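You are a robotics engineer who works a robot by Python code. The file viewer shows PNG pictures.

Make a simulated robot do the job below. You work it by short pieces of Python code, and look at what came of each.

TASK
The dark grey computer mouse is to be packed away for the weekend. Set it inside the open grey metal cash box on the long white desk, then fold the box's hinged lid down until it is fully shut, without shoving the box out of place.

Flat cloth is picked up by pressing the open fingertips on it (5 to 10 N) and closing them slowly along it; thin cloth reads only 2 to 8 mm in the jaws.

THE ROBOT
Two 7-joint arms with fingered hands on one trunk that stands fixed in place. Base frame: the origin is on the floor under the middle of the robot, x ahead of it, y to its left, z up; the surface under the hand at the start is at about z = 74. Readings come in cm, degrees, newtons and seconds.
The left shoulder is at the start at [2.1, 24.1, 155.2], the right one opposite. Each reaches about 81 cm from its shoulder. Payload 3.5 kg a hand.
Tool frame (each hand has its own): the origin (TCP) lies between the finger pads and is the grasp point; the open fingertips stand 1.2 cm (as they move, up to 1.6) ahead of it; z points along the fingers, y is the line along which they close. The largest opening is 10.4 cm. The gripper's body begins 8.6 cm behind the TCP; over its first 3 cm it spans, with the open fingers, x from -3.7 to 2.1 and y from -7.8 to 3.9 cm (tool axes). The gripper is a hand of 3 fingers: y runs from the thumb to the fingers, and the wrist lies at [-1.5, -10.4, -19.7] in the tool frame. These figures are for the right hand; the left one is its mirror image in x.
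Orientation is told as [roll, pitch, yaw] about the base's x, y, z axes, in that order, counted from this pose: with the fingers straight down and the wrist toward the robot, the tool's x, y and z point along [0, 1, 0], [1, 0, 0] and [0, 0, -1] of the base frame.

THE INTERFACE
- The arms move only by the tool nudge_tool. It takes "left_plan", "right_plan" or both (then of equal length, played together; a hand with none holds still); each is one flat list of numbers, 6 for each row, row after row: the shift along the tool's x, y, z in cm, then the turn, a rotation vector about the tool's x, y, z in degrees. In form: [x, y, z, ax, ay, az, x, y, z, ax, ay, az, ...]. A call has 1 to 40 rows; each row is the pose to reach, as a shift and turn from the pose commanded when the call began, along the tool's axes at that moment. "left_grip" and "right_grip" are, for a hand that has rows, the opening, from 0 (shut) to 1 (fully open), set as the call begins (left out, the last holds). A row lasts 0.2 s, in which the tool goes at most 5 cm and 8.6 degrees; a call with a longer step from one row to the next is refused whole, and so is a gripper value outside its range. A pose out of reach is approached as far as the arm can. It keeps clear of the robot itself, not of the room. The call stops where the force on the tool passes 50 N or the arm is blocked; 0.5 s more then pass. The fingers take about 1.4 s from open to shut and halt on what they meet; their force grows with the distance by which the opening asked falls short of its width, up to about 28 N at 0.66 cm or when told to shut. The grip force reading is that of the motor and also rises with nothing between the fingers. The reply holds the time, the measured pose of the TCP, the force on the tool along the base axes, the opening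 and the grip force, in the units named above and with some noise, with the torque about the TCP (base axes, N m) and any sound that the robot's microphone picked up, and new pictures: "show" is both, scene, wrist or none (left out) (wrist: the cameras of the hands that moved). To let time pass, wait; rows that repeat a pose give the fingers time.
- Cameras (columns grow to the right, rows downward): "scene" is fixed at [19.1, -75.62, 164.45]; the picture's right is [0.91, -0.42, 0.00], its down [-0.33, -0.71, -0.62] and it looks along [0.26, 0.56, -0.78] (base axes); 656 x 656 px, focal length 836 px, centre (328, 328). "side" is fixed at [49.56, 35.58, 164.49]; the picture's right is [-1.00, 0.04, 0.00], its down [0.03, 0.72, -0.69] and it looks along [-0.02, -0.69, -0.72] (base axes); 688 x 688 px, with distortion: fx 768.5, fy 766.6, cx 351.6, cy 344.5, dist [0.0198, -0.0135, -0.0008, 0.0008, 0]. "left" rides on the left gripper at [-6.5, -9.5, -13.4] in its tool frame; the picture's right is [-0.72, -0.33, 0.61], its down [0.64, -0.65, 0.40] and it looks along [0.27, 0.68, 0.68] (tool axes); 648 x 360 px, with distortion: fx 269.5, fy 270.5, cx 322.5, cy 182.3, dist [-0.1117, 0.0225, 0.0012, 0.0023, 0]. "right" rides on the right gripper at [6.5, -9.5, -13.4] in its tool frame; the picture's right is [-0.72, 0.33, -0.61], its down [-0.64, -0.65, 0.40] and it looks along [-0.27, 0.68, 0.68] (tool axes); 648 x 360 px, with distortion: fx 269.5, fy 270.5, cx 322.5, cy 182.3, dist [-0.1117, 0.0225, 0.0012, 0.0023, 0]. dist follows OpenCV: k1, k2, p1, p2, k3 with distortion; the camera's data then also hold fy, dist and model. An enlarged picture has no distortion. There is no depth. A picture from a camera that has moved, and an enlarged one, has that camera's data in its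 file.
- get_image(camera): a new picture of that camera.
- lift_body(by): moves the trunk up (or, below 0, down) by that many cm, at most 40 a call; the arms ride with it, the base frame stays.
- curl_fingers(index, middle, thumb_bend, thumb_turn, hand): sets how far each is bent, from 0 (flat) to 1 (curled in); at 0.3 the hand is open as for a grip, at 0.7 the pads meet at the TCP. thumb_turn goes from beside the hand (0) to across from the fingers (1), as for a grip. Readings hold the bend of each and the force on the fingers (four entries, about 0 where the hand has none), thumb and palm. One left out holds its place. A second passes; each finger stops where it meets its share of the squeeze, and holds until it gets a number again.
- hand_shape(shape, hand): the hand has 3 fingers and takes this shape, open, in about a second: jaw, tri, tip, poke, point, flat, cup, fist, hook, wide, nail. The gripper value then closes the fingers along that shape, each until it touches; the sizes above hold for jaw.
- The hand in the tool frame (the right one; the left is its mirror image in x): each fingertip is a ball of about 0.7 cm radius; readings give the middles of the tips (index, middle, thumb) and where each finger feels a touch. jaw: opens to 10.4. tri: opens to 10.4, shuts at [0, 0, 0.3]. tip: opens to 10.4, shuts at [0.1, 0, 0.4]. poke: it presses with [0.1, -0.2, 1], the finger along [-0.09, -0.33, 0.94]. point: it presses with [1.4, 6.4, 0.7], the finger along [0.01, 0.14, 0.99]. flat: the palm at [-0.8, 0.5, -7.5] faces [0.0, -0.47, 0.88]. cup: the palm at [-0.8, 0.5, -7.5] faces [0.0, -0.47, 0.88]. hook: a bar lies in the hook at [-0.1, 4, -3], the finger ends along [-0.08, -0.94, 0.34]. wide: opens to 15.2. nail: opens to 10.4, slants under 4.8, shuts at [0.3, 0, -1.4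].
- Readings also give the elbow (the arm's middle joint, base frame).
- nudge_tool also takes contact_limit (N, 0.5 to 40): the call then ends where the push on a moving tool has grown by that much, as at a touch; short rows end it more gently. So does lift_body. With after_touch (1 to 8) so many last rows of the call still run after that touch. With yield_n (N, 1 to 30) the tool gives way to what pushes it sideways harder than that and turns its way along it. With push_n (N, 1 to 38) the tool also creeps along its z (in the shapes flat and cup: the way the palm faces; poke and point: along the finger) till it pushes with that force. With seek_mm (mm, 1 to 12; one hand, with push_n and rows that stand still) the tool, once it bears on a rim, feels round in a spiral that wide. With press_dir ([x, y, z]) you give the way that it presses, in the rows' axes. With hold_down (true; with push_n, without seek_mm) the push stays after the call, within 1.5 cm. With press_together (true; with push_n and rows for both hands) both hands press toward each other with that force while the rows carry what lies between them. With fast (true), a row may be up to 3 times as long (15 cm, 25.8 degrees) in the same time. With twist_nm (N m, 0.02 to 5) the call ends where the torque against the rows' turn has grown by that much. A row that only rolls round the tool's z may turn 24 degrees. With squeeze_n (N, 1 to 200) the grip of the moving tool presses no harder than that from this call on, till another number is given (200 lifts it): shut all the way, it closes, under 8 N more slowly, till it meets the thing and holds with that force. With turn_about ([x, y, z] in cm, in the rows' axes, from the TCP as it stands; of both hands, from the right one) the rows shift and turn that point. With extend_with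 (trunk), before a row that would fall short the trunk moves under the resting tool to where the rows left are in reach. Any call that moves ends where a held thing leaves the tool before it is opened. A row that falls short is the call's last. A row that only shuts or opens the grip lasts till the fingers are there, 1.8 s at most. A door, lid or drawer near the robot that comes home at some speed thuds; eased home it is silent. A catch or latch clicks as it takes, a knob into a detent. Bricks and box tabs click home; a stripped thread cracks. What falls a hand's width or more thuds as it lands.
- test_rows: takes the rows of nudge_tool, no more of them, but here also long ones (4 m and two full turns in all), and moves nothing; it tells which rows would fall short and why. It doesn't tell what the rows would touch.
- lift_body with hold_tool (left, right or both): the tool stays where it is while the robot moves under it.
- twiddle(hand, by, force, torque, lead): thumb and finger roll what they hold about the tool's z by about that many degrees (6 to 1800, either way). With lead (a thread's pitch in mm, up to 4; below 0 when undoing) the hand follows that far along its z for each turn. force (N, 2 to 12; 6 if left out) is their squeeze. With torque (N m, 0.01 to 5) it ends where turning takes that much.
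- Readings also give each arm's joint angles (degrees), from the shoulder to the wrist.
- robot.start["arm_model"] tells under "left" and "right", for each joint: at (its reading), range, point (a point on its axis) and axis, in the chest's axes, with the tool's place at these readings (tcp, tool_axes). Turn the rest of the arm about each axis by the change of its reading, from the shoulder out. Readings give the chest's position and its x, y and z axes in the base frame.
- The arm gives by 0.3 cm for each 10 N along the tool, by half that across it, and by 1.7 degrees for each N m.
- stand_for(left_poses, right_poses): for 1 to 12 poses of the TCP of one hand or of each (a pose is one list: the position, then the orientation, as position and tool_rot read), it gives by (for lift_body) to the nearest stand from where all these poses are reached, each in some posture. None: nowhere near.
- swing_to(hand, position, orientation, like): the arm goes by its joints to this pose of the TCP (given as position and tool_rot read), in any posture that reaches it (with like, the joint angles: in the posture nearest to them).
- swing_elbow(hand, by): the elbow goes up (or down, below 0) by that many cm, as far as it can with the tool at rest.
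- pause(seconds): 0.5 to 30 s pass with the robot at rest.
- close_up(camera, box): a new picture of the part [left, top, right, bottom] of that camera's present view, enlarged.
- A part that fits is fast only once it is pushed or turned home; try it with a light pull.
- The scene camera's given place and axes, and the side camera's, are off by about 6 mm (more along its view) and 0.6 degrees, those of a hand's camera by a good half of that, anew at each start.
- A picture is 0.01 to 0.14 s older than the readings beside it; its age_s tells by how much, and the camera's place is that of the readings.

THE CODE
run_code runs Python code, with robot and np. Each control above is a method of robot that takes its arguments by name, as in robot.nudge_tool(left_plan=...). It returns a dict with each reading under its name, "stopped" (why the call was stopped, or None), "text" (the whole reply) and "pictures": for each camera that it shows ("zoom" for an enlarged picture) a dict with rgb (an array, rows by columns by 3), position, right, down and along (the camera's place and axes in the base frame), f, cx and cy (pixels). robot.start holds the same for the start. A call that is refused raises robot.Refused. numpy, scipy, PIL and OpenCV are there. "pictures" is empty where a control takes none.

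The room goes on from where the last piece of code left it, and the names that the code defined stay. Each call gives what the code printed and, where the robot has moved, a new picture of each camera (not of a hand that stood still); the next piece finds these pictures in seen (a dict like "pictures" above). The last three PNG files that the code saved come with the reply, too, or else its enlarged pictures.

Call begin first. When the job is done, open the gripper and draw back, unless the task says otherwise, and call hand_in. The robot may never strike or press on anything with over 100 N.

Request:
begin()

```text
The code runs in /workdir/runs/start0.
t: 0.0
left_position: [28.31, -1.74, 110.68]
left_tool_rot: [0.1, 0.0, 0.0]
left_ft_force: [-0.8, 0.5, 0.7]
left_wrist_torque: [-0.01, -0.02, -0.01]
left_width: 10.39
left_finger_force: 0.2
left_shape: jaw
left_bend: [0.3, 0.3, 0.3, 0.97]
left_finger forces: [0.1, 0.0, 0.0, 0.1, 0.1, 0.0]
left_fingertips: [[-0.62, 5.84, 0.32], [1.12, 5.92, 0.44], [-0.06, -5.84, 0.26]]
left_joint angles: [19.9, 10.8, -77.5, 109.7, -14.6, -95.3, 76.0]
left_elbow: [12.97, 26.61, 126.87]
right_position: [22.57, -34.24, 113.02]
right_tool_rot: [-0.1, 0.0, 0.3]
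right_ft_force: [-0.1, -1.0, 0.6]
right_wrist_torque: [-0.01, -0.02, -0.02]
right_width: 10.36
right_finger_force: 0.1
right_shape: jaw
right_bend: [0.3, 0.3, 0.3, 0.97]
right_finger forces: [0.0, 0.0, 0.0, 0.0, 0.0, 0.0]
right_fingertips: [[0.57, 5.82, 0.34], [-1.12, 5.89, 0.45], [0.08, -5.93, 0.21]]
right_joint angles: [-55.6, 57.0, 6.3, 135.9, 5.8, -44.5, 52.9]
right_elbow: [-9.78, -49.55, 143.93]
trunk travel left (down, up): [-64.6, 10.8]
chest position: [0.11, -0.06, 155.12]
chest axes: [[1.0, 0.0004, -0.0025], [-0.0004, 1.0, 0.0], [0.0025, 0.0, 1.0]]
at 0 s; pictures: scene, right, left, side
```

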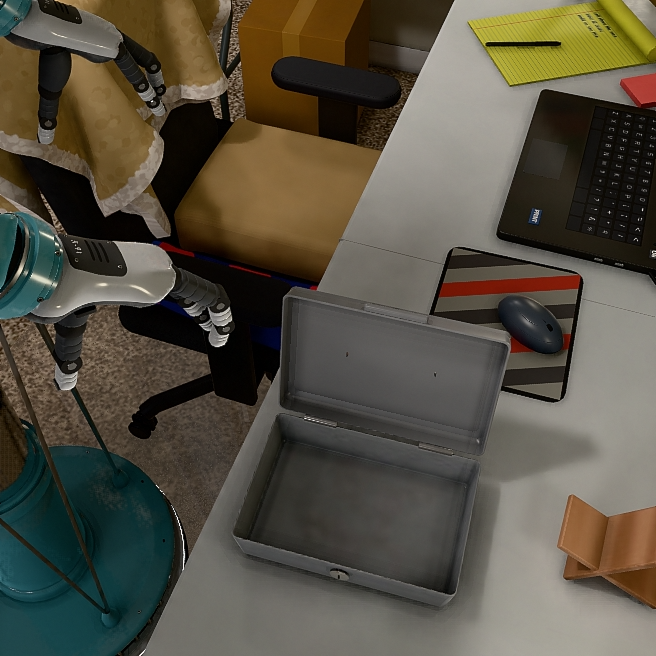

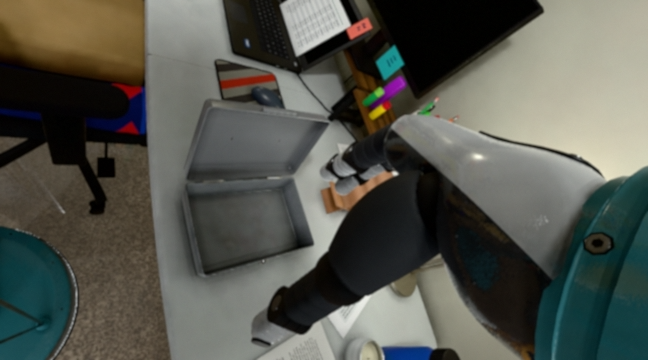

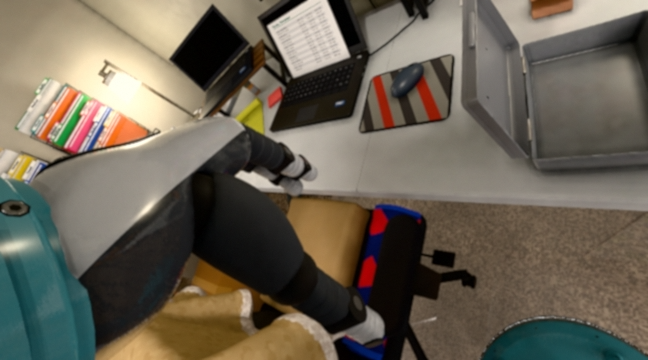

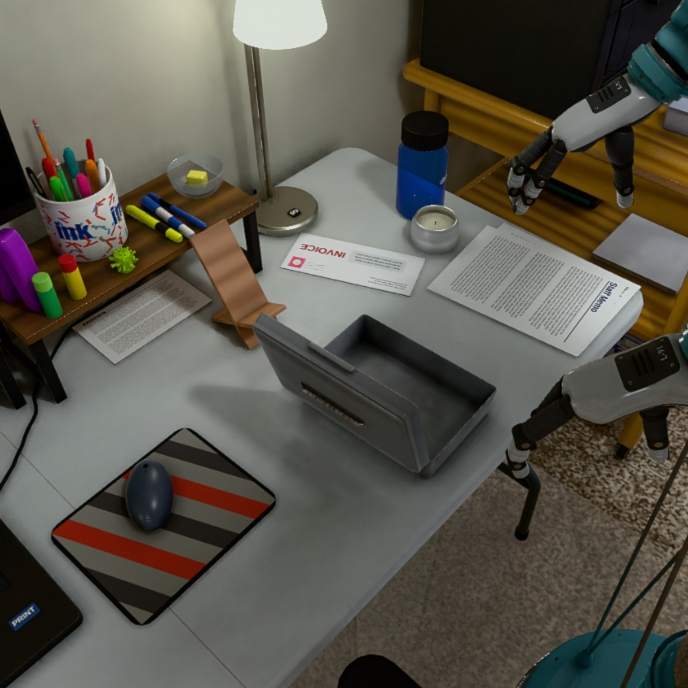

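```python
import numpy as np, cv2
from PIL import Image
print(robot.start.keys())
for k,v in robot.start['pictures'].items():
    print(k,{a:(b if a!='rgb' else b.shape) for a,b in v.items()})
print(robot.start['arm_model'])
z1=robot.close_up(camera='scene',box=[220,270,540,620])
z2=robot.close_up(camera='side',box=[230,280,520,500])
z3=robot.close_up(camera='scene',box=[420,230,600,410])
print({a:(b if a!='rgb' else b.shape) for a,b in z1['pictures']['zoom'].items()})
```

```text
dict_keys(['stopped', 'text', 't', 'left_position', 'left_tool_rot', 'left_ft_force', 'left_wrist_torque', 'left_width', 'left_finger_force', 'left_shape', 'left_bend', 'left_finger forces', 'left_fingertips', 'left_joint angles', 'left_elbow', 'right_position', 'right_tool_rot', 'right_ft_force', 'right_wrist_torque', 'right_width', 'right_finger_force', 'right_shape', 'right_bend', 'right_finger forces', 'right_fingertips', 'right_joint angles', 'right_elbow', 'trunk travel left (down, up)', 'chest position', 'chest axes', 'pictures', 'arm_model'])
scene {'position': array([ 19.1 , -75.62, 164.45]), 'right': array([ 0.9054, -0.4246,  0.    ]), 'down': array([-0.333 , -0.7101, -0.6203]), 'along': array([ 0.2634,  0.5616, -0.7843]), 'f': 836.3, 'cx': 328.0, 'cy': 328.0, 'age_s': 0.103, 'rgb': (656, 656, 3)}
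right {'position': array([ 13.  , -27.73, 126.2 ]), 'right': array([ 0.3288, -0.7169,  0.6147]), 'down': array([-0.6511, -0.6437, -0.4023]), 'along': array([ 0.6841, -0.268 , -0.6783]), 'f': 269.5, 'cx': 322.5, 'cy': 182.3, 'fy': 270.5, 'dist': array([-0.1117,  0.0225,  0.0012,  0.0023,  0.    ]), 'model': 'radial', 'age_s': 0.124, 'rgb': (360, 648, 3)}
left {'position': array([ 18.54,  -8.5 , 124.13]), 'right': array([-0.3255, -0.7189, -0.6141]), 'down': array([-0.6531,  0.6407, -0.4037]), 'along': array([ 0.6837,  0.2696, -0.678 ]), 'f': 269.5, 'cx': 322.5, 'cy': 182.3, 'fy': 270.5, 'dist': array([-0.1117,  0.0225,  0.0012,  0.0023,  0.    ]), 'model': 'radial', 'age_s': 0.107, 'rgb': (360, 648, 3)}
side {'position': array([ 49.56,  35.58, 164.49]), 'right': array([-0.9994,  0.0358,  0.    ]), 'down': array([ 0.0258,  0.7206, -0.6929]), 'along': array([-0.0248, -0.6924, -0.721 ]), 'f': 768.5, 'cx': 351.6, 'cy': 344.5, 'fy': 766.6, 'dist': array([ 0.0198, -0.0135, -0.0008,  0.0008,  0.    ]), 'model': 'radial', 'age_s': 0.11, 'rgb': (688, 688, 3)}
{'left': {'at': [19.92, 10.79, -77.52, 109.73, -14.56, -95.32, 75.97], 'range': [[-66.0, 170.0], [-23.0, 147.0], [-147.0, 147.0], [2.0, 144.0], [-164.0, 164.0], [-115.0, 115.0], [-172.0, 172.0]], 'point': [[2.0, 17.35, 0.0], [2.0, 24.05, 0.0], [5.03, 25.75, -8.36], [12.86, 26.94, -28.14], [15.24, 17.91, -28.77], [17.83, -0.37, -24.62], [21.15, -0.37, -29.0]], 'axis': [[0.0, -1.0, 0.0], [0.9401, 0.0, 0.3408], [-0.3347, -0.1872, 0.9235], [-0.9041, -0.2123, -0.3708], [-0.1369, 0.966, -0.2194], [-0.7733, -0.2426, -0.5858], [-0.6037, -0.0005, 0.7972]], 'slides': [False, False, False, False, False, False, False], 'tcp': [28.32, -1.87, -44.32], 'tool_axes': [[-0.0004, 1.0, 0.0003], [1.0, 0.0004, 0.0024], [0.0024, 0.0003, -1.0]]}, 'right':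 {'at': [-55.63, 57.04, 6.32, 135.88, 5.77, -44.47, 52.87], 'range': [[-66.0, 170.0], [-23.0, 147.0], [-147.0, 147.0], [2.0, 144.0], [-164.0, 164.0], [-115.0, 115.0], [-172.0, 172.0]], 'point': [[2.0, -17.35, 0.0], [2.0, -24.05, 0.0], [-2.06, -31.64, -2.78], [-9.71, -49.53, -11.47], [-2.47, -46.34, -16.47], [12.03, -35.72, -22.42], [15.35, -35.72, -26.8]], 'axis': [[0.0, -1.0, 0.0], [-0.5646, 0.0, 0.8254], [-0.4491, -0.839, -0.3072], [0.6262, -0.5408, 0.5616], [0.7661, 0.5607, -0.3143], [0.6376, -0.601, 0.4819], [0.6036, 0.0011, -0.7973]], 'slides': [False, False, False, False, False, False, False], 'tcp': [22.51, -34.2, -42.12], 'tool_axes': [[-0.0033, 1.0, -0.0011], [1.0, 0.0033, 0.0023], [0.0023, -0.0011, -1.0]]}}
{'position': array([ 19.1 , -75.62, 164.45]), 'right': array([ 0.9054, -0.4246,  0.    ]), 'down': array([-0.333 , -0.7101, -0.6203]), 'along': array([ 0.2634,  0.5616, -0.7843]), 'f': 1567.4, 'cx': 230.5, 'cy': 108.7, 'age_s': 0.103, 'rgb': (656, 656, 3)}
at 0 s; pictures: 002_zoom.png, 003_zoom.png, 004_zoom.png
```

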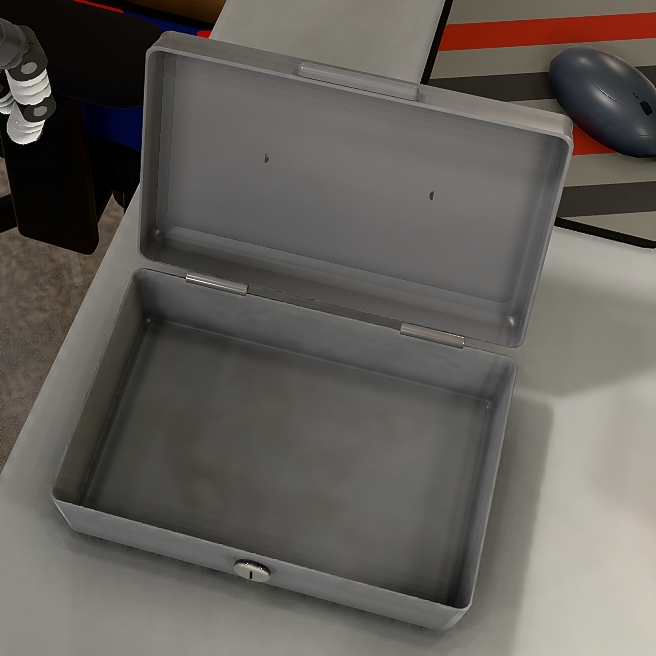

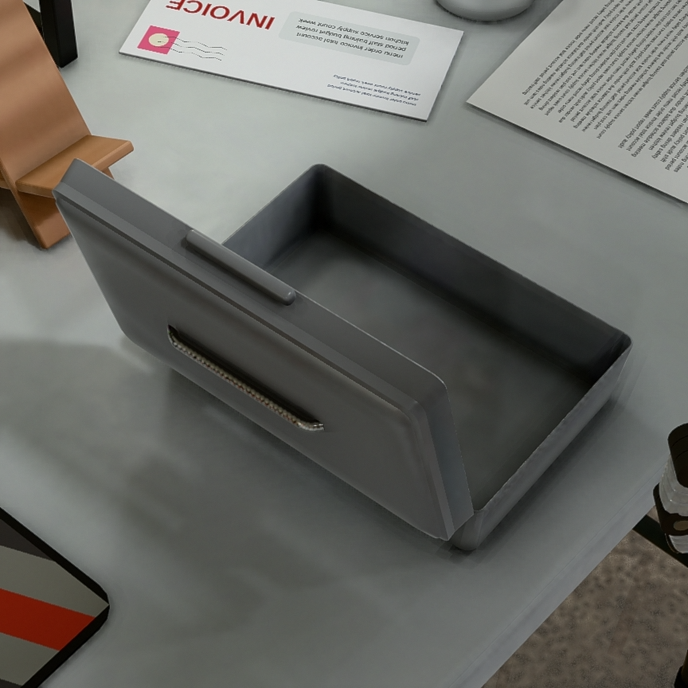

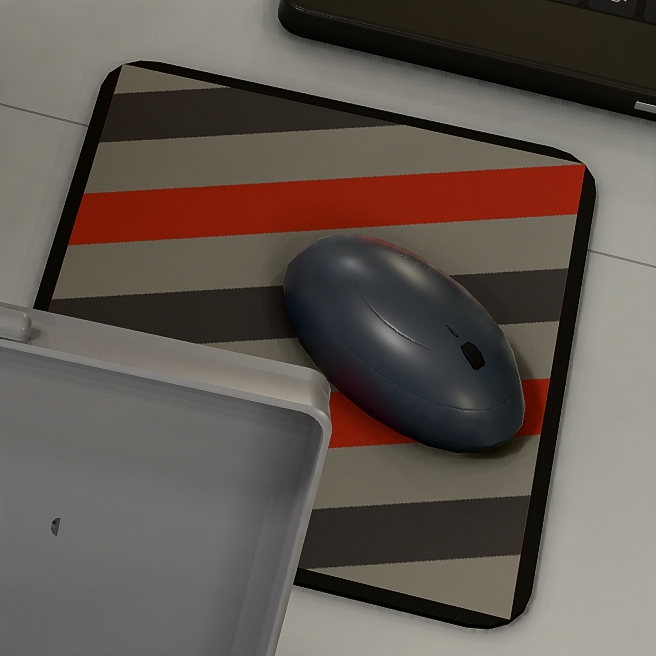

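```python
from scipy.spatial.transform import Rotation as Rot
def ray(c,u,v):
    if 'dist' in c and c['dist'] is not None:
        K=np.array([[c['f'],0,c['cx']],[0,c.get('fy',c['f']),c['cy']],[0,0,1]])
        x,y=cv2.undistortPoints(np.array([[[u,v]]],float),K,np.array(c['dist'],float))[0,0]
    else:
        x=(u-c['cx'])/c['f']; y=(v-c['cy'])/c.get('fy',c['f'])
    d=x*np.array(c['right'])+y*np.array(c['down'])+np.array(c['along'])
    return np.array(c['position'],float),d/np.linalg.norm(d)
def onz(c,u,v,z):
    p,d=ray(c,u,v); return p+d*(z-p[2])/d[2]
def tri(*obs):
    A=np.zeros((3,3));b=np.zeros(3);rs=[]
    for c,u,v in obs:
        p,d=ray(c,u,v);M=np.eye(3)-np.outer(d,d);A+=M;b+=M@p;rs.append((p,M))
    X=np.linalg.solve(A,b)
    return X.round(2),[round(float(np.linalg.norm(M@(X-p))),2) for p,M in rs]
def proj(c,X):
    X=np.atleast_2d(np.array(X,float))-c['position']
    P=np.stack([X@c['right'],X@c['down'],X@c['along']],1)
    K=np.array([[c['f'],0,c['cx']],[0,c.get('fy',c['f']),c['cy']],[0,0,1]])
    d=np.array(c['dist'],float) if 'dist' in c else np.zeros(5)
    return cv2.projectPoints(P,np.zeros(3),np.zeros(3),K,d)[0][:,0]
S0=robot.start['pictures']
Z1=z1['pictures']['zoom'];Z2=z2['pictures']['zoom'];Z3=z3['pictures']['zoom']
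z4=robot.close_up(camera='side',box=[40,410,290,640]);Z4=z4['pictures']['zoom']
print('front +x corner',tri((Z1,468,608),(Z2,319,164)))
print('front -x corner',tri((Z1,53,495),(Z2,631,338)))
print('lid top -x rim',tri((Z1,150,46),(Z2,445,380)))
print('lid top +x rim',tri((Z1,572,142),(Z2,77,158)))
print('tab -x',tri((Z1,299,70),(Z2,294,295)))
print('tab +x',tri((Z1,418,93),(Z2,188,233)))
print('lid bottom -x rim',tri((Z1,141,255),(Z2,472,515)))
print('pad',tri((S0['scene'],454,247),(S0['side'],141,624)),tri((S0['scene'],582,274),(S0['side'],52,536)),tri((S0['scene'],562,402),(S0['side'],186,428)))
print('mouse',tri((S0['scene'],530,324),(S0['side'],149,496)))
```

```text
front +x corner (array([ 44.42, -52.26,  79.87]), [0.05, 0.05])
front -x corner (array([ 26.14, -36.34,  79.81]), [0.08, 0.08])
lid top -x rim (array([ 39.93, -20.36,  95.84]), [0.04, 0.04])
lid top +x rim (array([ 58.34, -36.54,  95.8 ]), [0.17, 0.17])
tab -x (array([ 46.92, -25.84,  96.13]), [0.17, 0.17])
tab +x (array([ 52.22, -30.23,  96.23]), [0.22, 0.22])
lid bottom -x rim (array([ 37.19, -23.52,  80.  ]), [0.02, 0.02])
pad (array([73.2 , -5.1 , 74.29]), [0.27, 0.27]) (array([ 86.97, -17.61,  74.22]), [0.0, 0.0]) (array([ 71.44, -34.81,  74.31]), [0.0, 0.0])
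mouse (array([ 74.74, -22.68,  75.  ]), [0.23, 0.23])
at 0 s; pictures: 005_zoom.png
```

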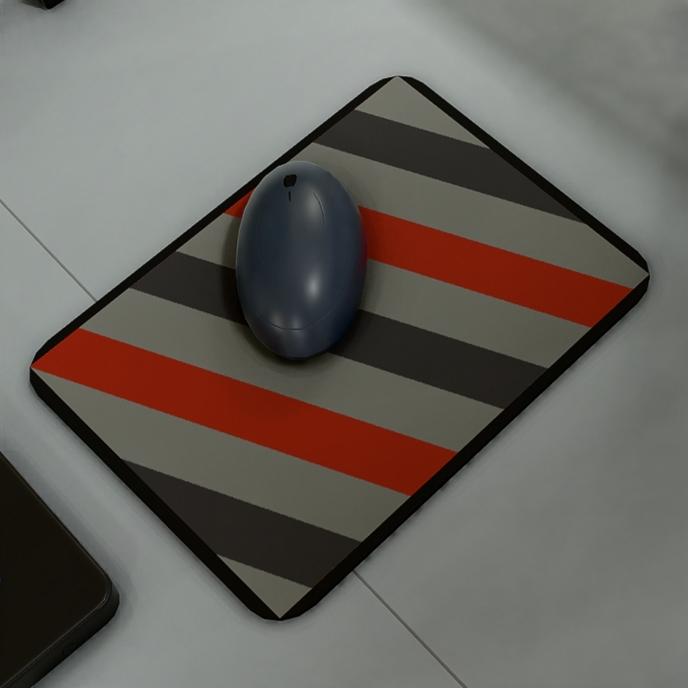

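```python
print('wheel',tri((Z3,472,355),(Z4,290,181)))
# silhouettes
s3=[(284,290),(290,260),(315,241),(350,235),(395,243),(440,268),(480,305),(510,350),(524,395),(521,428),(505,445),(470,452),(430,445),(385,424),(345,396),(310,355),(290,320)]
s4=[(298,161),(325,167),(350,190),(363,222),(367,260),(361,300),(347,333),(322,354),(297,359),(270,351),(249,326),(238,290),(235,250),(240,210),(255,180),(275,165)]
from scipy.optimize import least_squares
def res(p):
    c=p[:3];R=Rot.from_euler('z',p[3],degrees=True).as_matrix();ax=p[4:7]
    out=[]
    for cam,s in((Z3,s3),(Z4,s4)):
        for u,v in s:
            o,d=ray(cam,u,v);o2=R.T@(o-c)/ax;d2=R.T@d/ax;d2/=np.linalg.norm(d2)
            out.append((np.linalg.norm(o2-(o2@d2)*d2)-1)*3)
    return out
r=least_squares(res,[74.7,-22.7,76,0,3,5.5,2]);print(r.x.round(2),np.std(r.fun))
for pitch in(0,-15,-30):
    print(pitch,robot.stand_for(right_poses=[[74.7,-22.7,76,0,pitch,0],[74.7,-22.7,90,0,pitch,0],[40.8,-38,76,0,pitch,0]])['text'])
print(robot.stand_for(left_poses=[[74.7,-22.7,76,0,0,0]])['text'])
for k in S0: Image.fromarray(S0[k]['rgb']).resize((S0[k]['rgb'].shape[1]*2,S0[k]['rgb'].shape[0]*2),Image.LANCZOS).save(f'{k}2.png') if k!='side' else None
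```

```text
wheel (array([ 75.16, -25.8 ,  77.6 ]), [0.24, 0.24])
[ 74.72 -22.91  75.18  11.76   3.21   5.59   2.5 ] 0.1533040775983798
0 by: -50.0
-15 by: -50.0
-30 by: -50.0
by: None
at 0 s; pictures: scene, side, scene2.png, right2.png, left2.png
```

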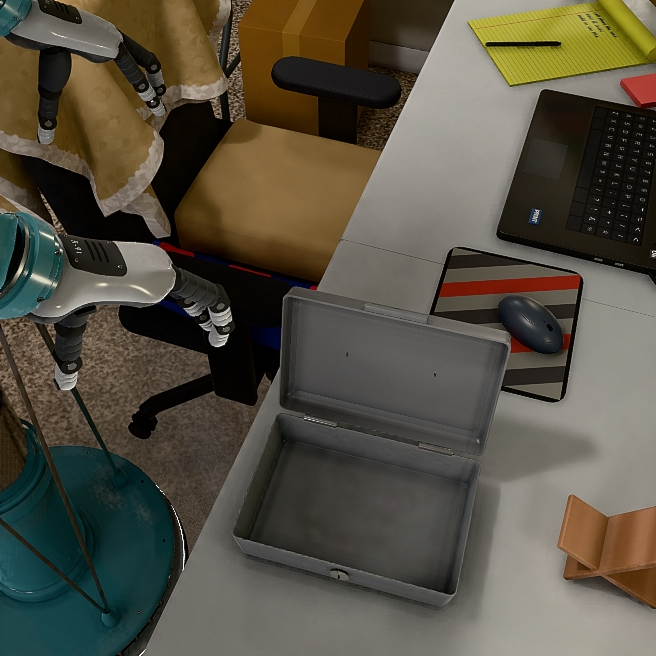

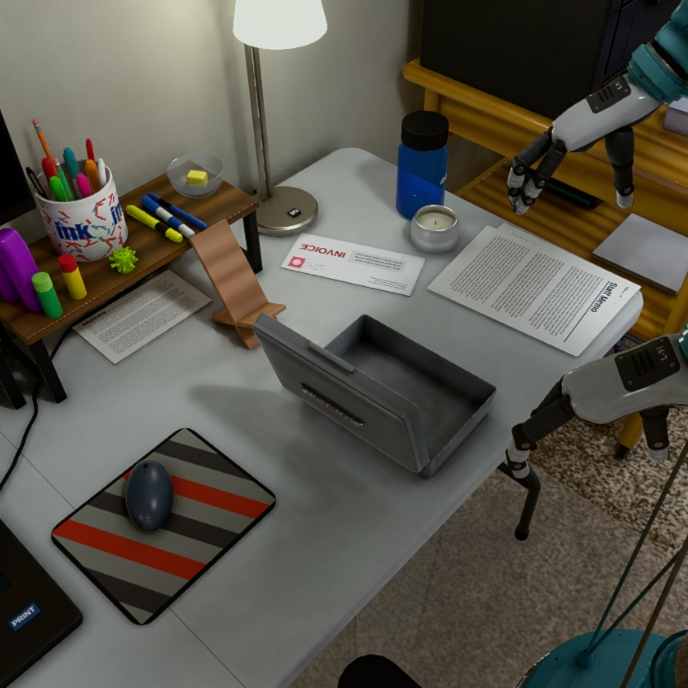

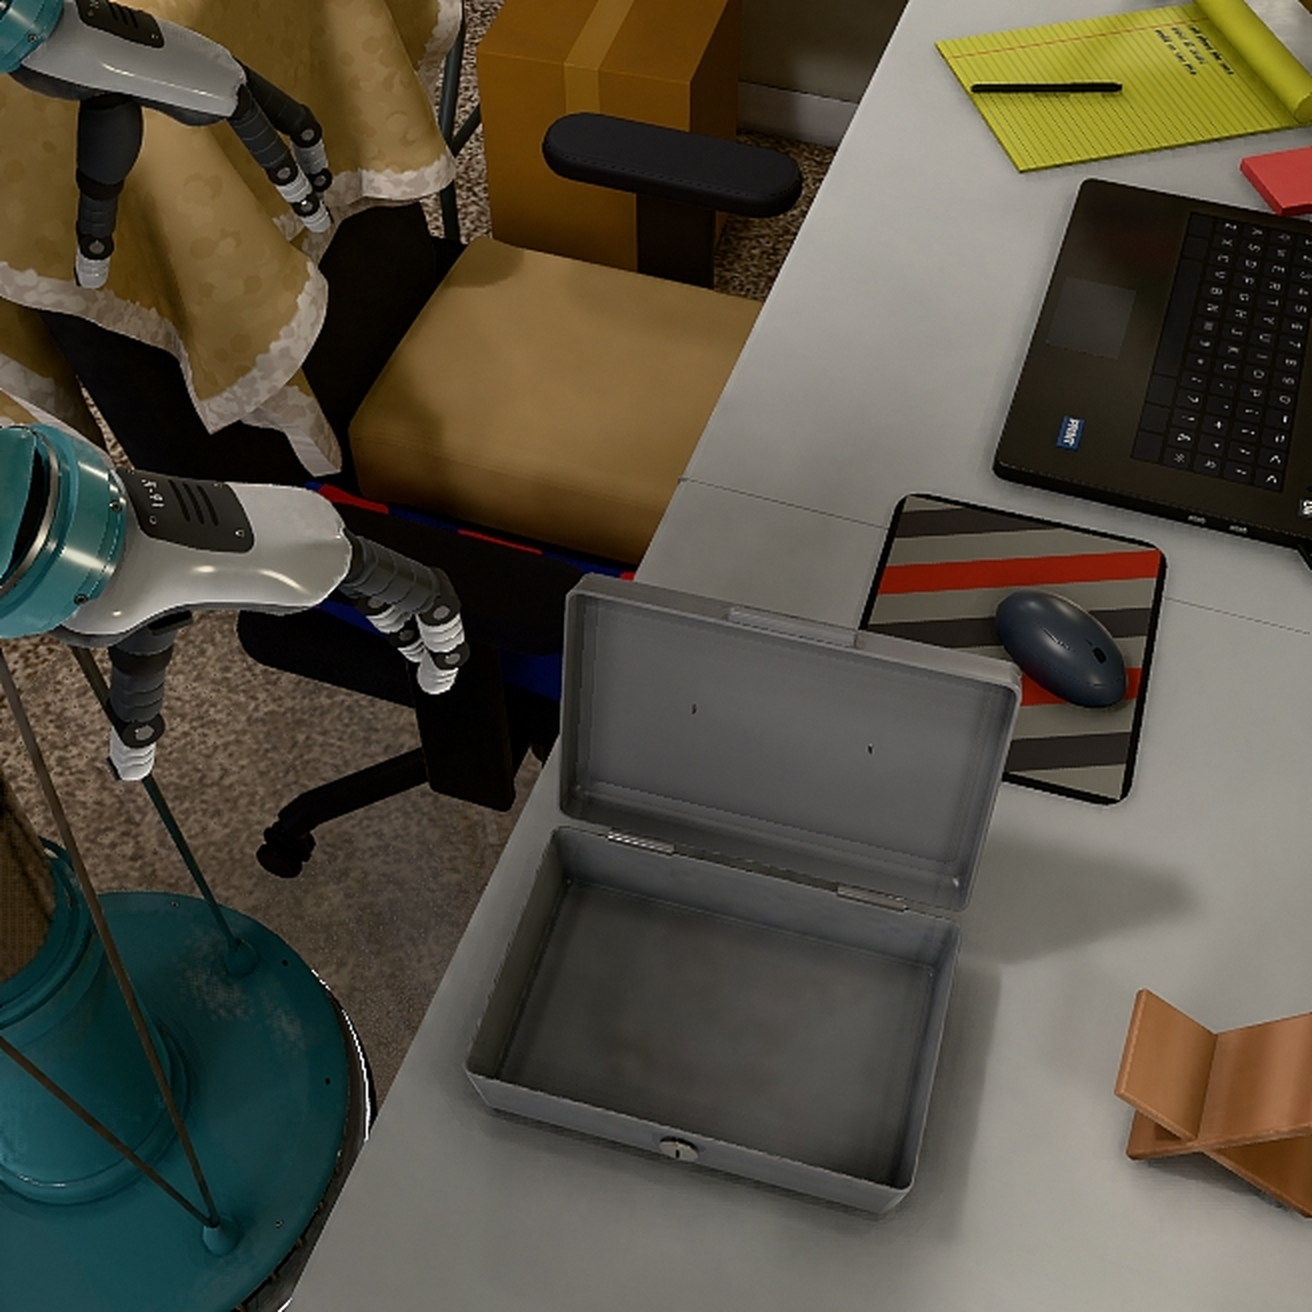

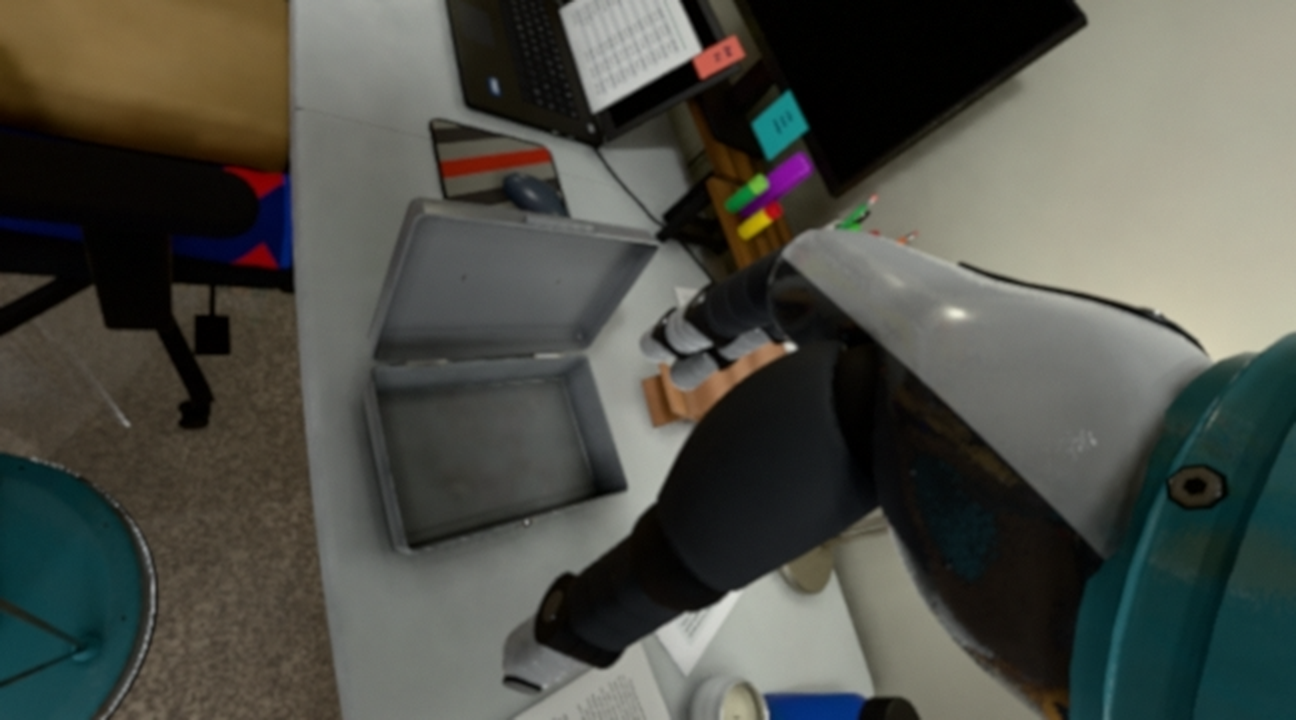

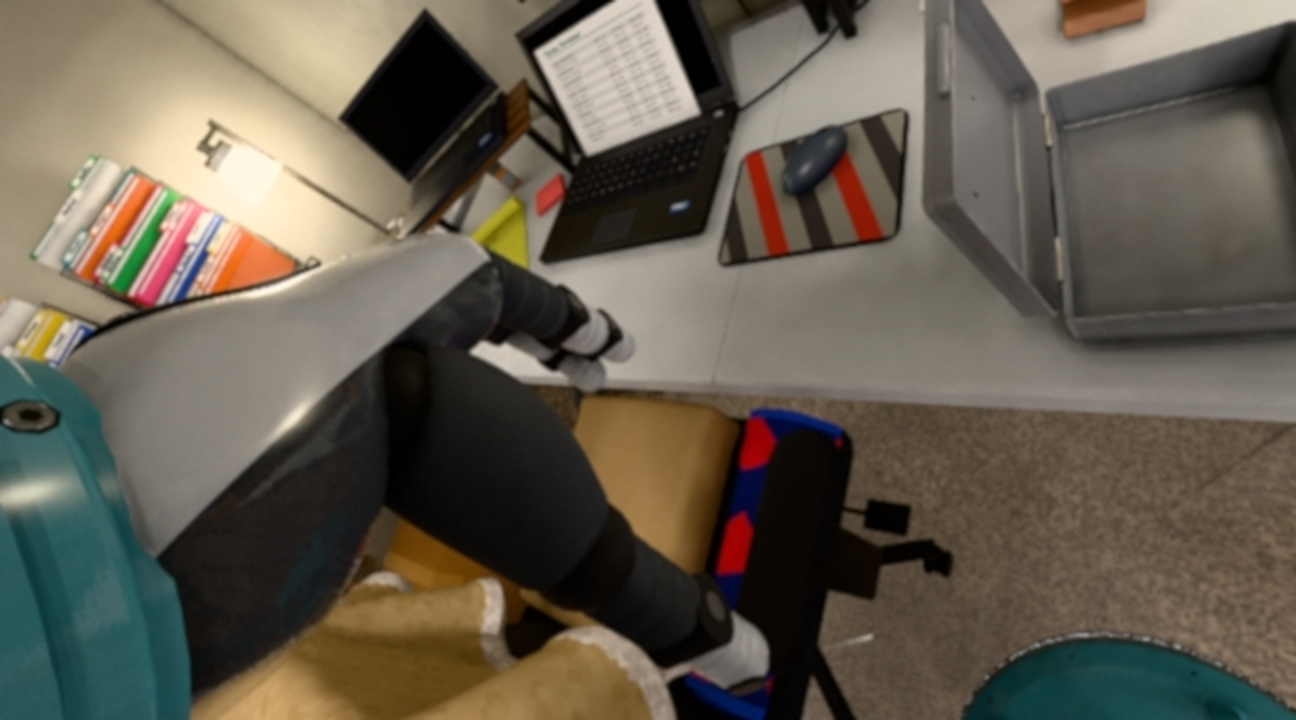

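```python
from scipy.spatial.transform import Slerp
R0=np.array([[0,1,0],[1,0,0],[0,0,-1.]])
def Rm(rpy): return Rot.from_euler('xyz',rpy,degrees=True).as_matrix()@R0
def rpy(R): return Rot.from_matrix(R@R0.T).as_euler('xyz',degrees=True)
last=dict(robot.start)
def upd(r):
    global last
    for k,v in r.items():
        if k not in('pictures',): last[k]=v
    return r
def pose(h): return np.array(last[h+'_position'],float),Rm(last[h+'_tool_rot'])
def rows_for(h,wps,step=3.,ang=6.,hold=0):
    p0,Ra=pose(h);p,R=p0,Ra;rows=[]
    for q,Q in wps:
        q=p if q is None else np.array(q,float)
        Q=R if Q is None else (Rm(Q) if np.ndim(Q)==1 else Q)
        rv=Rot.from_matrix(R.T@Q).as_rotvec()
        n=max(1,int(np.ceil(max(np.linalg.norm(q-p)/step,np.degrees(np.linalg.norm(rv))/ang))))
        for i in range(1,n+1):
            pi=p+(q-p)*i/n;Ri=R@Rot.from_rotvec(rv*i/n).as_matrix()
            rows.append(list(Ra.T@(pi-p0))+list(Rot.from_matrix(Ra.T@Ri).as_rotvec(degrees=True)))
        p,R=q,Q
    rows+= [rows[-1]]*hold
    return rows
def flat(rows): return [float(x) for r in rows for x in r]
def st(h=None):
    for k in ([h] if h else ['left','right']):
        print(k,'p',last[k+'_position'],'rot',last[k+'_tool_rot'],'F',last[k+'_ft_force'],'w',last[k+'_width'],'gf',last[k+'_finger_force'],'elb',last[k+'_elbow'],'q',last[k+'_joint angles'])
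    print('  chest',last['chest position'],last['chest axes'][0],'stopped',last['stopped'],'t',last['t'])
def go(h,wps,step=3.,ang=6.,hold=0,grip=None,quiet=False,**kw):
    rows=rows_for(h,wps,step,ang,hold)
    a={h+'_plan':flat(rows)}
    if grip is not None:a[h+'_grip']=grip
    r=upd(robot.nudge_tool(**a,**kw))
    if not quiet: st(h)
    return r
def test(h,wps,step=5.,ang=8.):
    return robot.test_rows(**{h+'_plan':flat(rows_for(h,wps,step,ang))})['text']
def fk(h,q,chest=None,axes=None):
    m=robot.start['arm_model'][h]
    T=np.eye(4);pts=[]
    for i in range(7):
        p=np.array(m['point'][i]);a=np.array(m['axis'][i]);a=a/np.linalg.norm(a)
        pts.append(T[:3,:3]@p+T[:3,3])
        R=Rot.from_rotvec(a*np.radians(q[i]-m['at'][i])).as_matrix()
        M=np.eye(4);M[:3,:3]=R;M[:3,3]=p-R@p;T=T@M
    pts.append(T[:3,:3]@np.array(m['tcp'])+T[:3,3])
    Rt=T[:3,:3]@np.array(m['tool_axes']).T
    C=np.array(last['chest axes'] if axes is None else axes).T;c=np.array(last['chest position'] if chest is None else chest)
    return np.array(pts)@C.T+c,C@Rt
print(test('left',[([26,-1.7,114],[0,0,45])]))
r=go('left',[([26,-1.7,114],[0,0,45])],show='wrist',contact_limit=10)
L1=r['pictures']['left']
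print(r['text'])
```

```text
left hand would fall short: row 1, 2, 3, 4, 5, 6 (row 1: the arm would meet the robot's body; short by 0.6 cm and 6.0 degrees; the last pose is in reach with the trunk moved by 5.0 cm; with extend_with the robot looks for a place from which the rows are in reach)
left fingertips at the last pose, as now bent (base frame): [[30.5, 1.9, 113.8], [29.4, 3.1, 113.7], [21.8, -6.0, 113.9]]
left p [28.17, -1.92, 110.81] rot [0.0, 0.0, 1.6] F [0.6, 0.7, 0.0] w 10.39 gf 0.0 elb [12.74, 26.58, 126.93] q [19.5, 10.1, -77.2, 109.5, -15.3, -96.5, 76.8]
  chest [0.1, -0.07, 155.12] [1.0, 0.0, -0.0024] stopped None t 0.7
t: 0.7
left_position: [28.17, -1.92, 110.81]
left_tool_rot: [0.0, 0.0, 1.6]
left_ft_force: [0.6, 0.7, 0.0]
left_wrist_torque: [-0.01, 0.01, -0.03]
left_width: 10.39
left_finger_force: 0.0
left_shape: jaw
left_bend: [0.3, 0.3, 0.3, 0.97]
left_finger forces: [0.0, 0.0, 0.0, 0.0, 0.1, 0.0]
left_fingertips: [[-0.62, 5.84, 0.32], [1.12, 5.92, 0.44], [-0.06, -5.84, 0.26]]
left_joint angles: [19.5, 10.1, -77.2, 109.5, -15.3, -96.5, 76.8]
left_elbow: [12.74, 26.58, 126.93]
left hand out of reach, approached as far as the arm can: row 1 (row 1: the arm would meet the robot's body; short by 0.4 cm and 4.0 degrees)
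right_position: [22.57, -34.24, 113.02]
right_tool_rot: [-0.1, 0.0, 0.3]
right_ft_force: [0.6, 0.1, 0.2]
right_wrist_torque: [0.01, 0.01, 0.0]
right_width: 10.36
right_finger_force: 0.0
right_shape: jaw
right_bend: [0.3, 0.3, 0.3, 0.97]
right_finger forces: [0.1, 0.0, 0.0, 0.0, 0.1, 0.0]
right_fingertips: [[0.57, 5.82, 0.34], [-1.12, 5.89, 0.45], [0.08, -5.93, 0.21]]
right_joint angles: [-55.6, 57.1, 6.3, 135.9, 5.8, -44.5, 52.9]
right_elbow: [-9.78, -49.55, 143.93]
left joints allow a turn about the tool's z of: [270.0, 0.0]
trunk travel left (down, up): [-64.6, 10.8]
chest position: [0.1, -0.07, 155.12]
chest axes: [[1.0, 0.0, -0.0024], [0.0, 1.0, 0.0], [0.0024, 0.0, 1.0]]
at 1 s; pictures: scene, side
```

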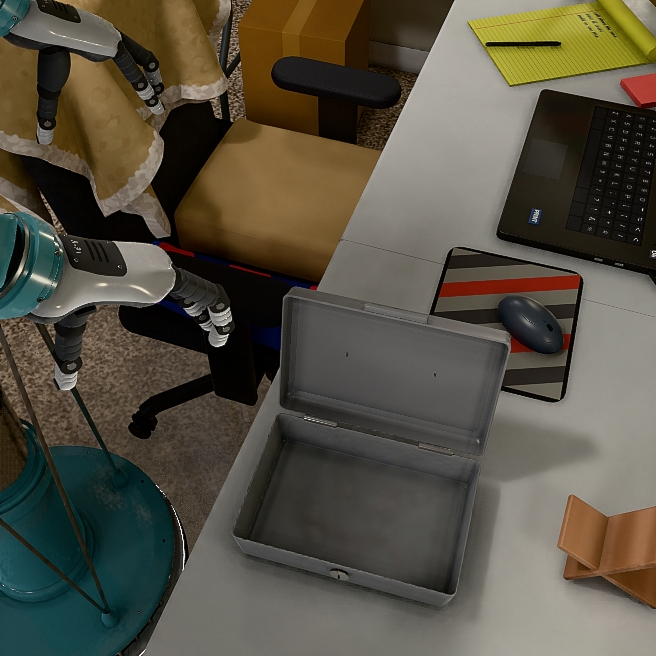

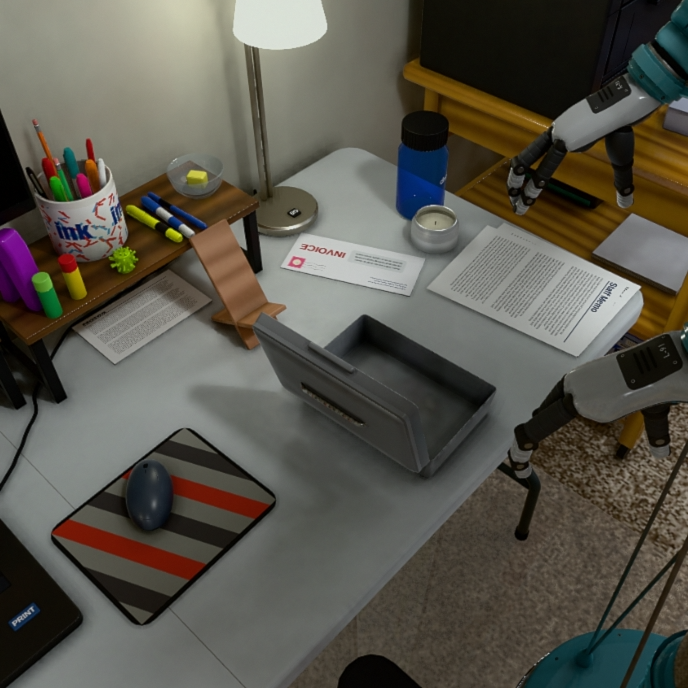

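```python
sc,lf,rt,sd=S0['scene'],S0['left'],S0['right'],S0['side']
print('cloth a',tri((sc,161,142),(lf,300,316)))
print('cloth b',tri((sc,226,88),(lf,249,291)))
print('armrest near front',tri((lf,405,216),(rt,129,101)))
print('desk edge',onz(sc,342,239,74),onz(sc,145,655,74),onz(sc,454,0,74))
for z in(80,90,100,110,120): print(z,onz(sc,0,0,z).round(0),onz(sc,0,130,z).round(0),onz(sc,100,0,z).round(0),onz(sc,230,0,z).round(0))
print(test('left',[([40,0,125],[0,0,0]),([42,5,135],[0,-20,45])]))
print(test('right',[([40,-25,125],[0,0,0]),([42,-15,130],[0,-30,70])]))
```

```text
cloth a (array([38.07, 24.53, 83.26]), [0.81, 0.81])
cloth b (array([56.18, 46.28, 74.05]), [0.04, 0.04])
armrest near front (array([47.26, -1.16, 71.44]), [0.01, 0.01])
desk edge [58.63969547  3.72026552 74.        ] [ 13.38093793 -42.4243661   74.        ] [107.77761643  54.13798781  74.        ]
80 [25. 82. 80.] [17. 43. 80.] [42. 74. 80.] [64. 63. 80.]
90 [24. 63. 90.] [18. 29. 90.] [39. 56. 90.] [59. 47. 90.]
100 [ 24.  44. 100.] [ 18.  15. 100.] [ 37.  38. 100.] [ 53.  30. 100.]
110 [ 23.  26. 110.] [ 18.   1. 110.] [ 34.  21. 110.] [ 48.  14. 110.]
120 [ 22.   7. 120.] [ 18. -13. 120.] [ 31.   3. 120.] [ 43.  -3. 120.]
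every row is in reach
left fingertips at the last pose, as now bent (base frame): [[46.5, 8.5, 136.7], [45.3, 9.8, 136.7], [38.2, 1.1, 132.8]]
every row is in reach
right fingertips at the last pose, as now bent (base frame): [[43.2, -9.9, 132.6], [44.8, -10.4, 132.6], [40.2, -19.7, 126.8]]
at 1 s; pictures: scene, side
```

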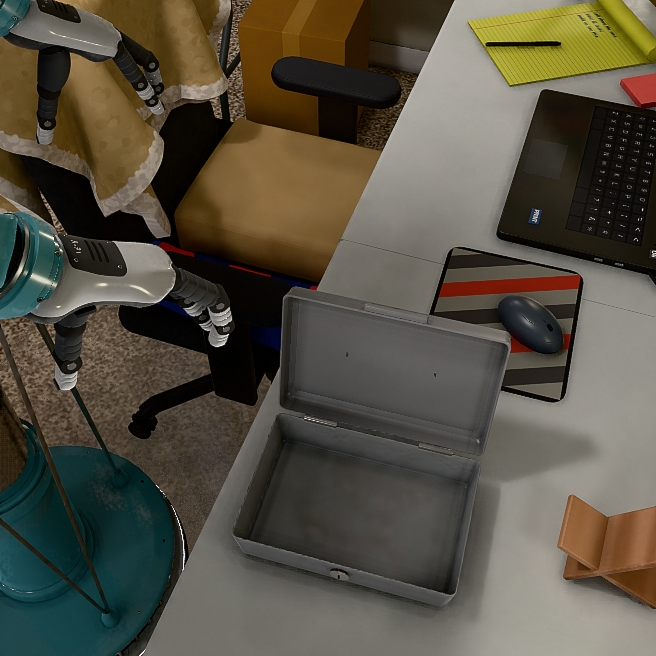

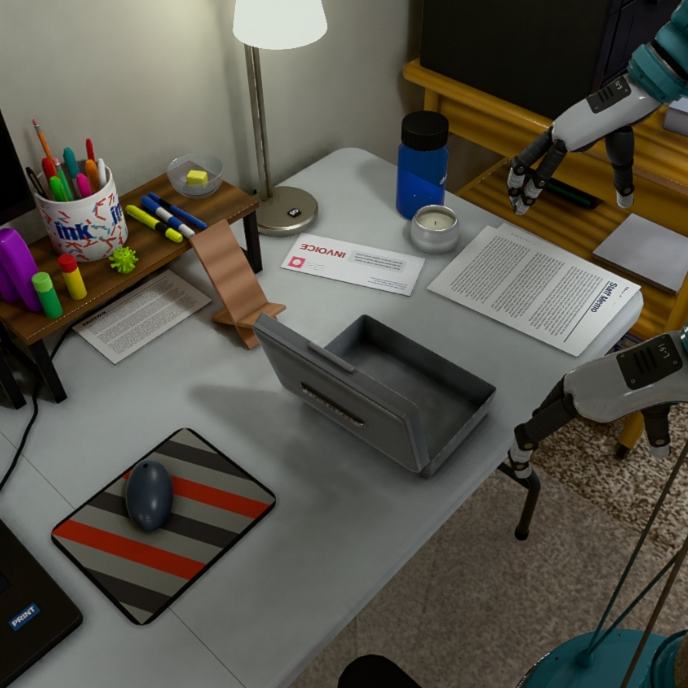

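```python
r=go('left',[([40,-1,127],[0,0,0]),([42,3,138],[0,-10,75])],show='wrist')
L1=r['pictures']['left']
print(L1['position'],L1['along'])
```

```text
left p [42.02, 2.92, 138.08] rot [-0.2, -9.9, 75.0] F [0.3, 0.1, -0.4] w 10.34 gf 0.0 elb [30.22, 16.14, 162.97] q [108.0, -9.7, -109.8, 78.2, 93.8, -115.5, 154.8]
  chest [0.16, 0.02, 155.06] [1.0, 0.0, -0.0025] stopped None t 5.2
[ 45.14  -9.95 149.82] [-0.0529  0.8322 -0.552 ]
at 5 s; pictures: scene, left, side
```

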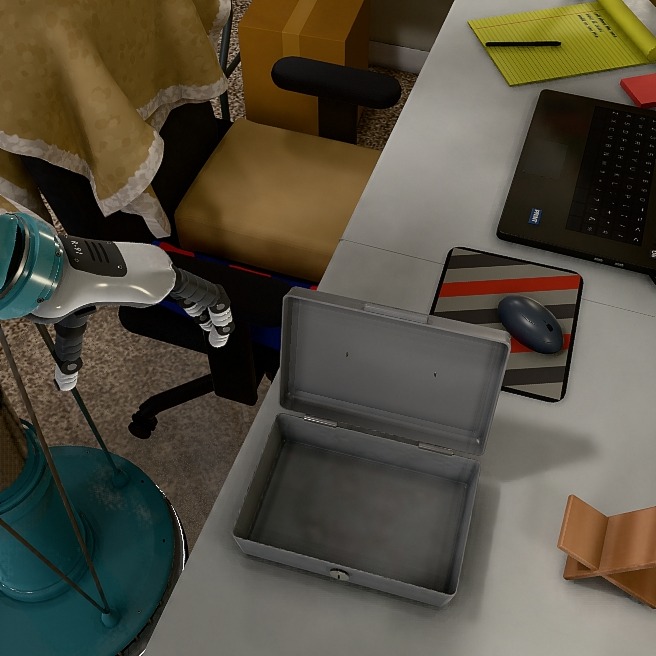

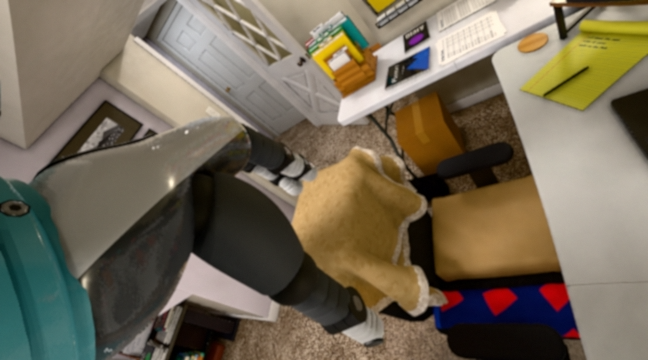

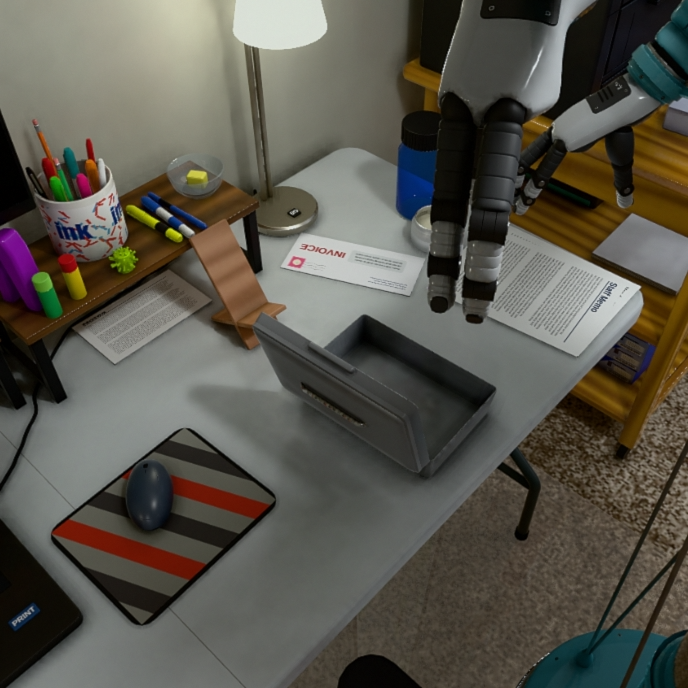

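```python
print(test('left',[([40,0,132],[0,-10,105])]))
print(test('left',[([50,0,135],[0,-20,100])]))
print(test('left',[([45,0,135],[30,-10,75])]))
print(test('left',[([32,3,138],[0,-10,75])]))
print(test('right',[([30,-30,125],[0,0,0]),([25,-22,130],[0,-30,90])]))
```

```text
every row is in reach
left fingertips at the last pose, as now bent (base frame): [[39.1, 5.8, 132.7], [37.5, 5.5, 132.6], [41.5, -5.5, 130.7]]
left hand would fall short: row 2, 3, 4 (row 2: joint 2, 6 at its end (1 is at the shoulder); short by 0.8 cm and 2.0 degrees; no clear posture reaches the last pose from here; it does with the tool turned by [-18.0, -23.0, -7.0] degrees about the base axes; with extend_with the robot looks for a place from which the rows are in reach)
left fingertips at the last pose, as now bent (base frame): [[49.7, 5.6, 136.6], [48.0, 5.5, 136.6], [51.0, -5.3, 132.7]]
left hand would fall short: row 3, 4 (row 3: joint 2, 6 at its end (1 is at the shoulder); short by 1.4 cm and 8.0 degrees; no clear posture reaches the last pose from here; it does with the tool turned by [-8.0, -29.0, -5.0] degrees about the base axes; with extend_with the robot looks for a place from which the rows are in reach)
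left fingertips at the last pose, as now bent (base frame): [[46.9, 5.6, 135.4], [45.4, 6.0, 136.2], [43.4, -5.5, 133.7]]
every row is in reach
left fingertips at the last pose, as now bent (base frame): [[34.1, 8.5, 138.7], [32.5, 9.1, 138.6], [30.5, -2.5, 136.8]]
right hand would fall short: row 2, 3, 4, 5, 6, 7 (row 2: joint 4 at its end (1 is at the shoulder); short by 2.5 cm and 0.0 degrees; another posture of the arm reaches the last pose; with extend_with the robot looks for a place from which the rows are in reach)
right fingertips at the last pose, as now bent (base frame): [[24.4, -16.8, 132.6], [26.1, -16.6, 132.5], [24.9, -26.9, 126.8]]
at 5 s; pictures: scene, side
```

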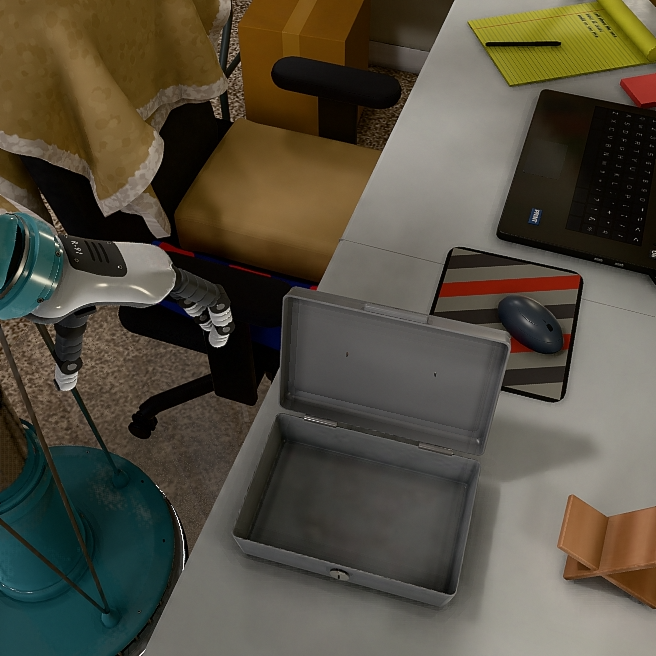

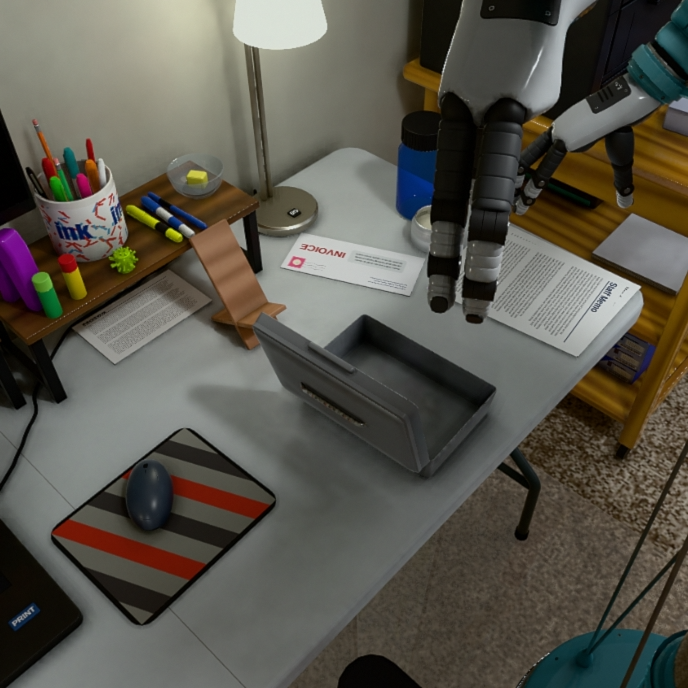

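```python
r=go('left',[([38,0,130],[0,-10,108])],show='wrist');L2=r['pictures']['left']
r=go('left',[([30,4,132],[0,-10,100])],show='wrist');L3=r['pictures']['left']
def up(c,name,s=2): Image.fromarray(c['rgb']).resize((c['rgb'].shape[1]*s,c['rgb'].shape[0]*s),Image.LANCZOS).save(name)
up(L1,'L1.png');up(L2,'L2.png');up(L3,'L3.png')
print(L2['position'],L3['position'])
```

```text
left p [38.41, 0.45, 130.76] rot [0.5, -10.0, 104.8] F [0.5, -0.4, 1.7] w 10.34 gf 0.0 elb [28.51, 9.72, 158.57] q [100.3, -23.2, -125.2, 55.2, 117.4, -111.9, 172.8]
  chest [0.13, -0.07, 155.6] [1.0, 0.0, -0.0023] stopped None t 7.0
left p [37.57, 1.12, 130.82] rot [1.1, -10.2, 103.8] F [-0.4, 0.0, 0.7] w 10.34 gf 0.1 elb [28.3, 10.11, 160.5] q [104.9, -23.3, -129.1, 60.5, 123.3, -108.1, 172.7]
  chest [0.25, -0.1, 155.31] [1.0, 0.0, -0.0026] stopped None t 7.7
[ 47.72  -9.24 142.21] [ 46.8   -8.76 142.21]
at 8 s; pictures: scene, left, side, L1.png, L2.png, L3.png
```

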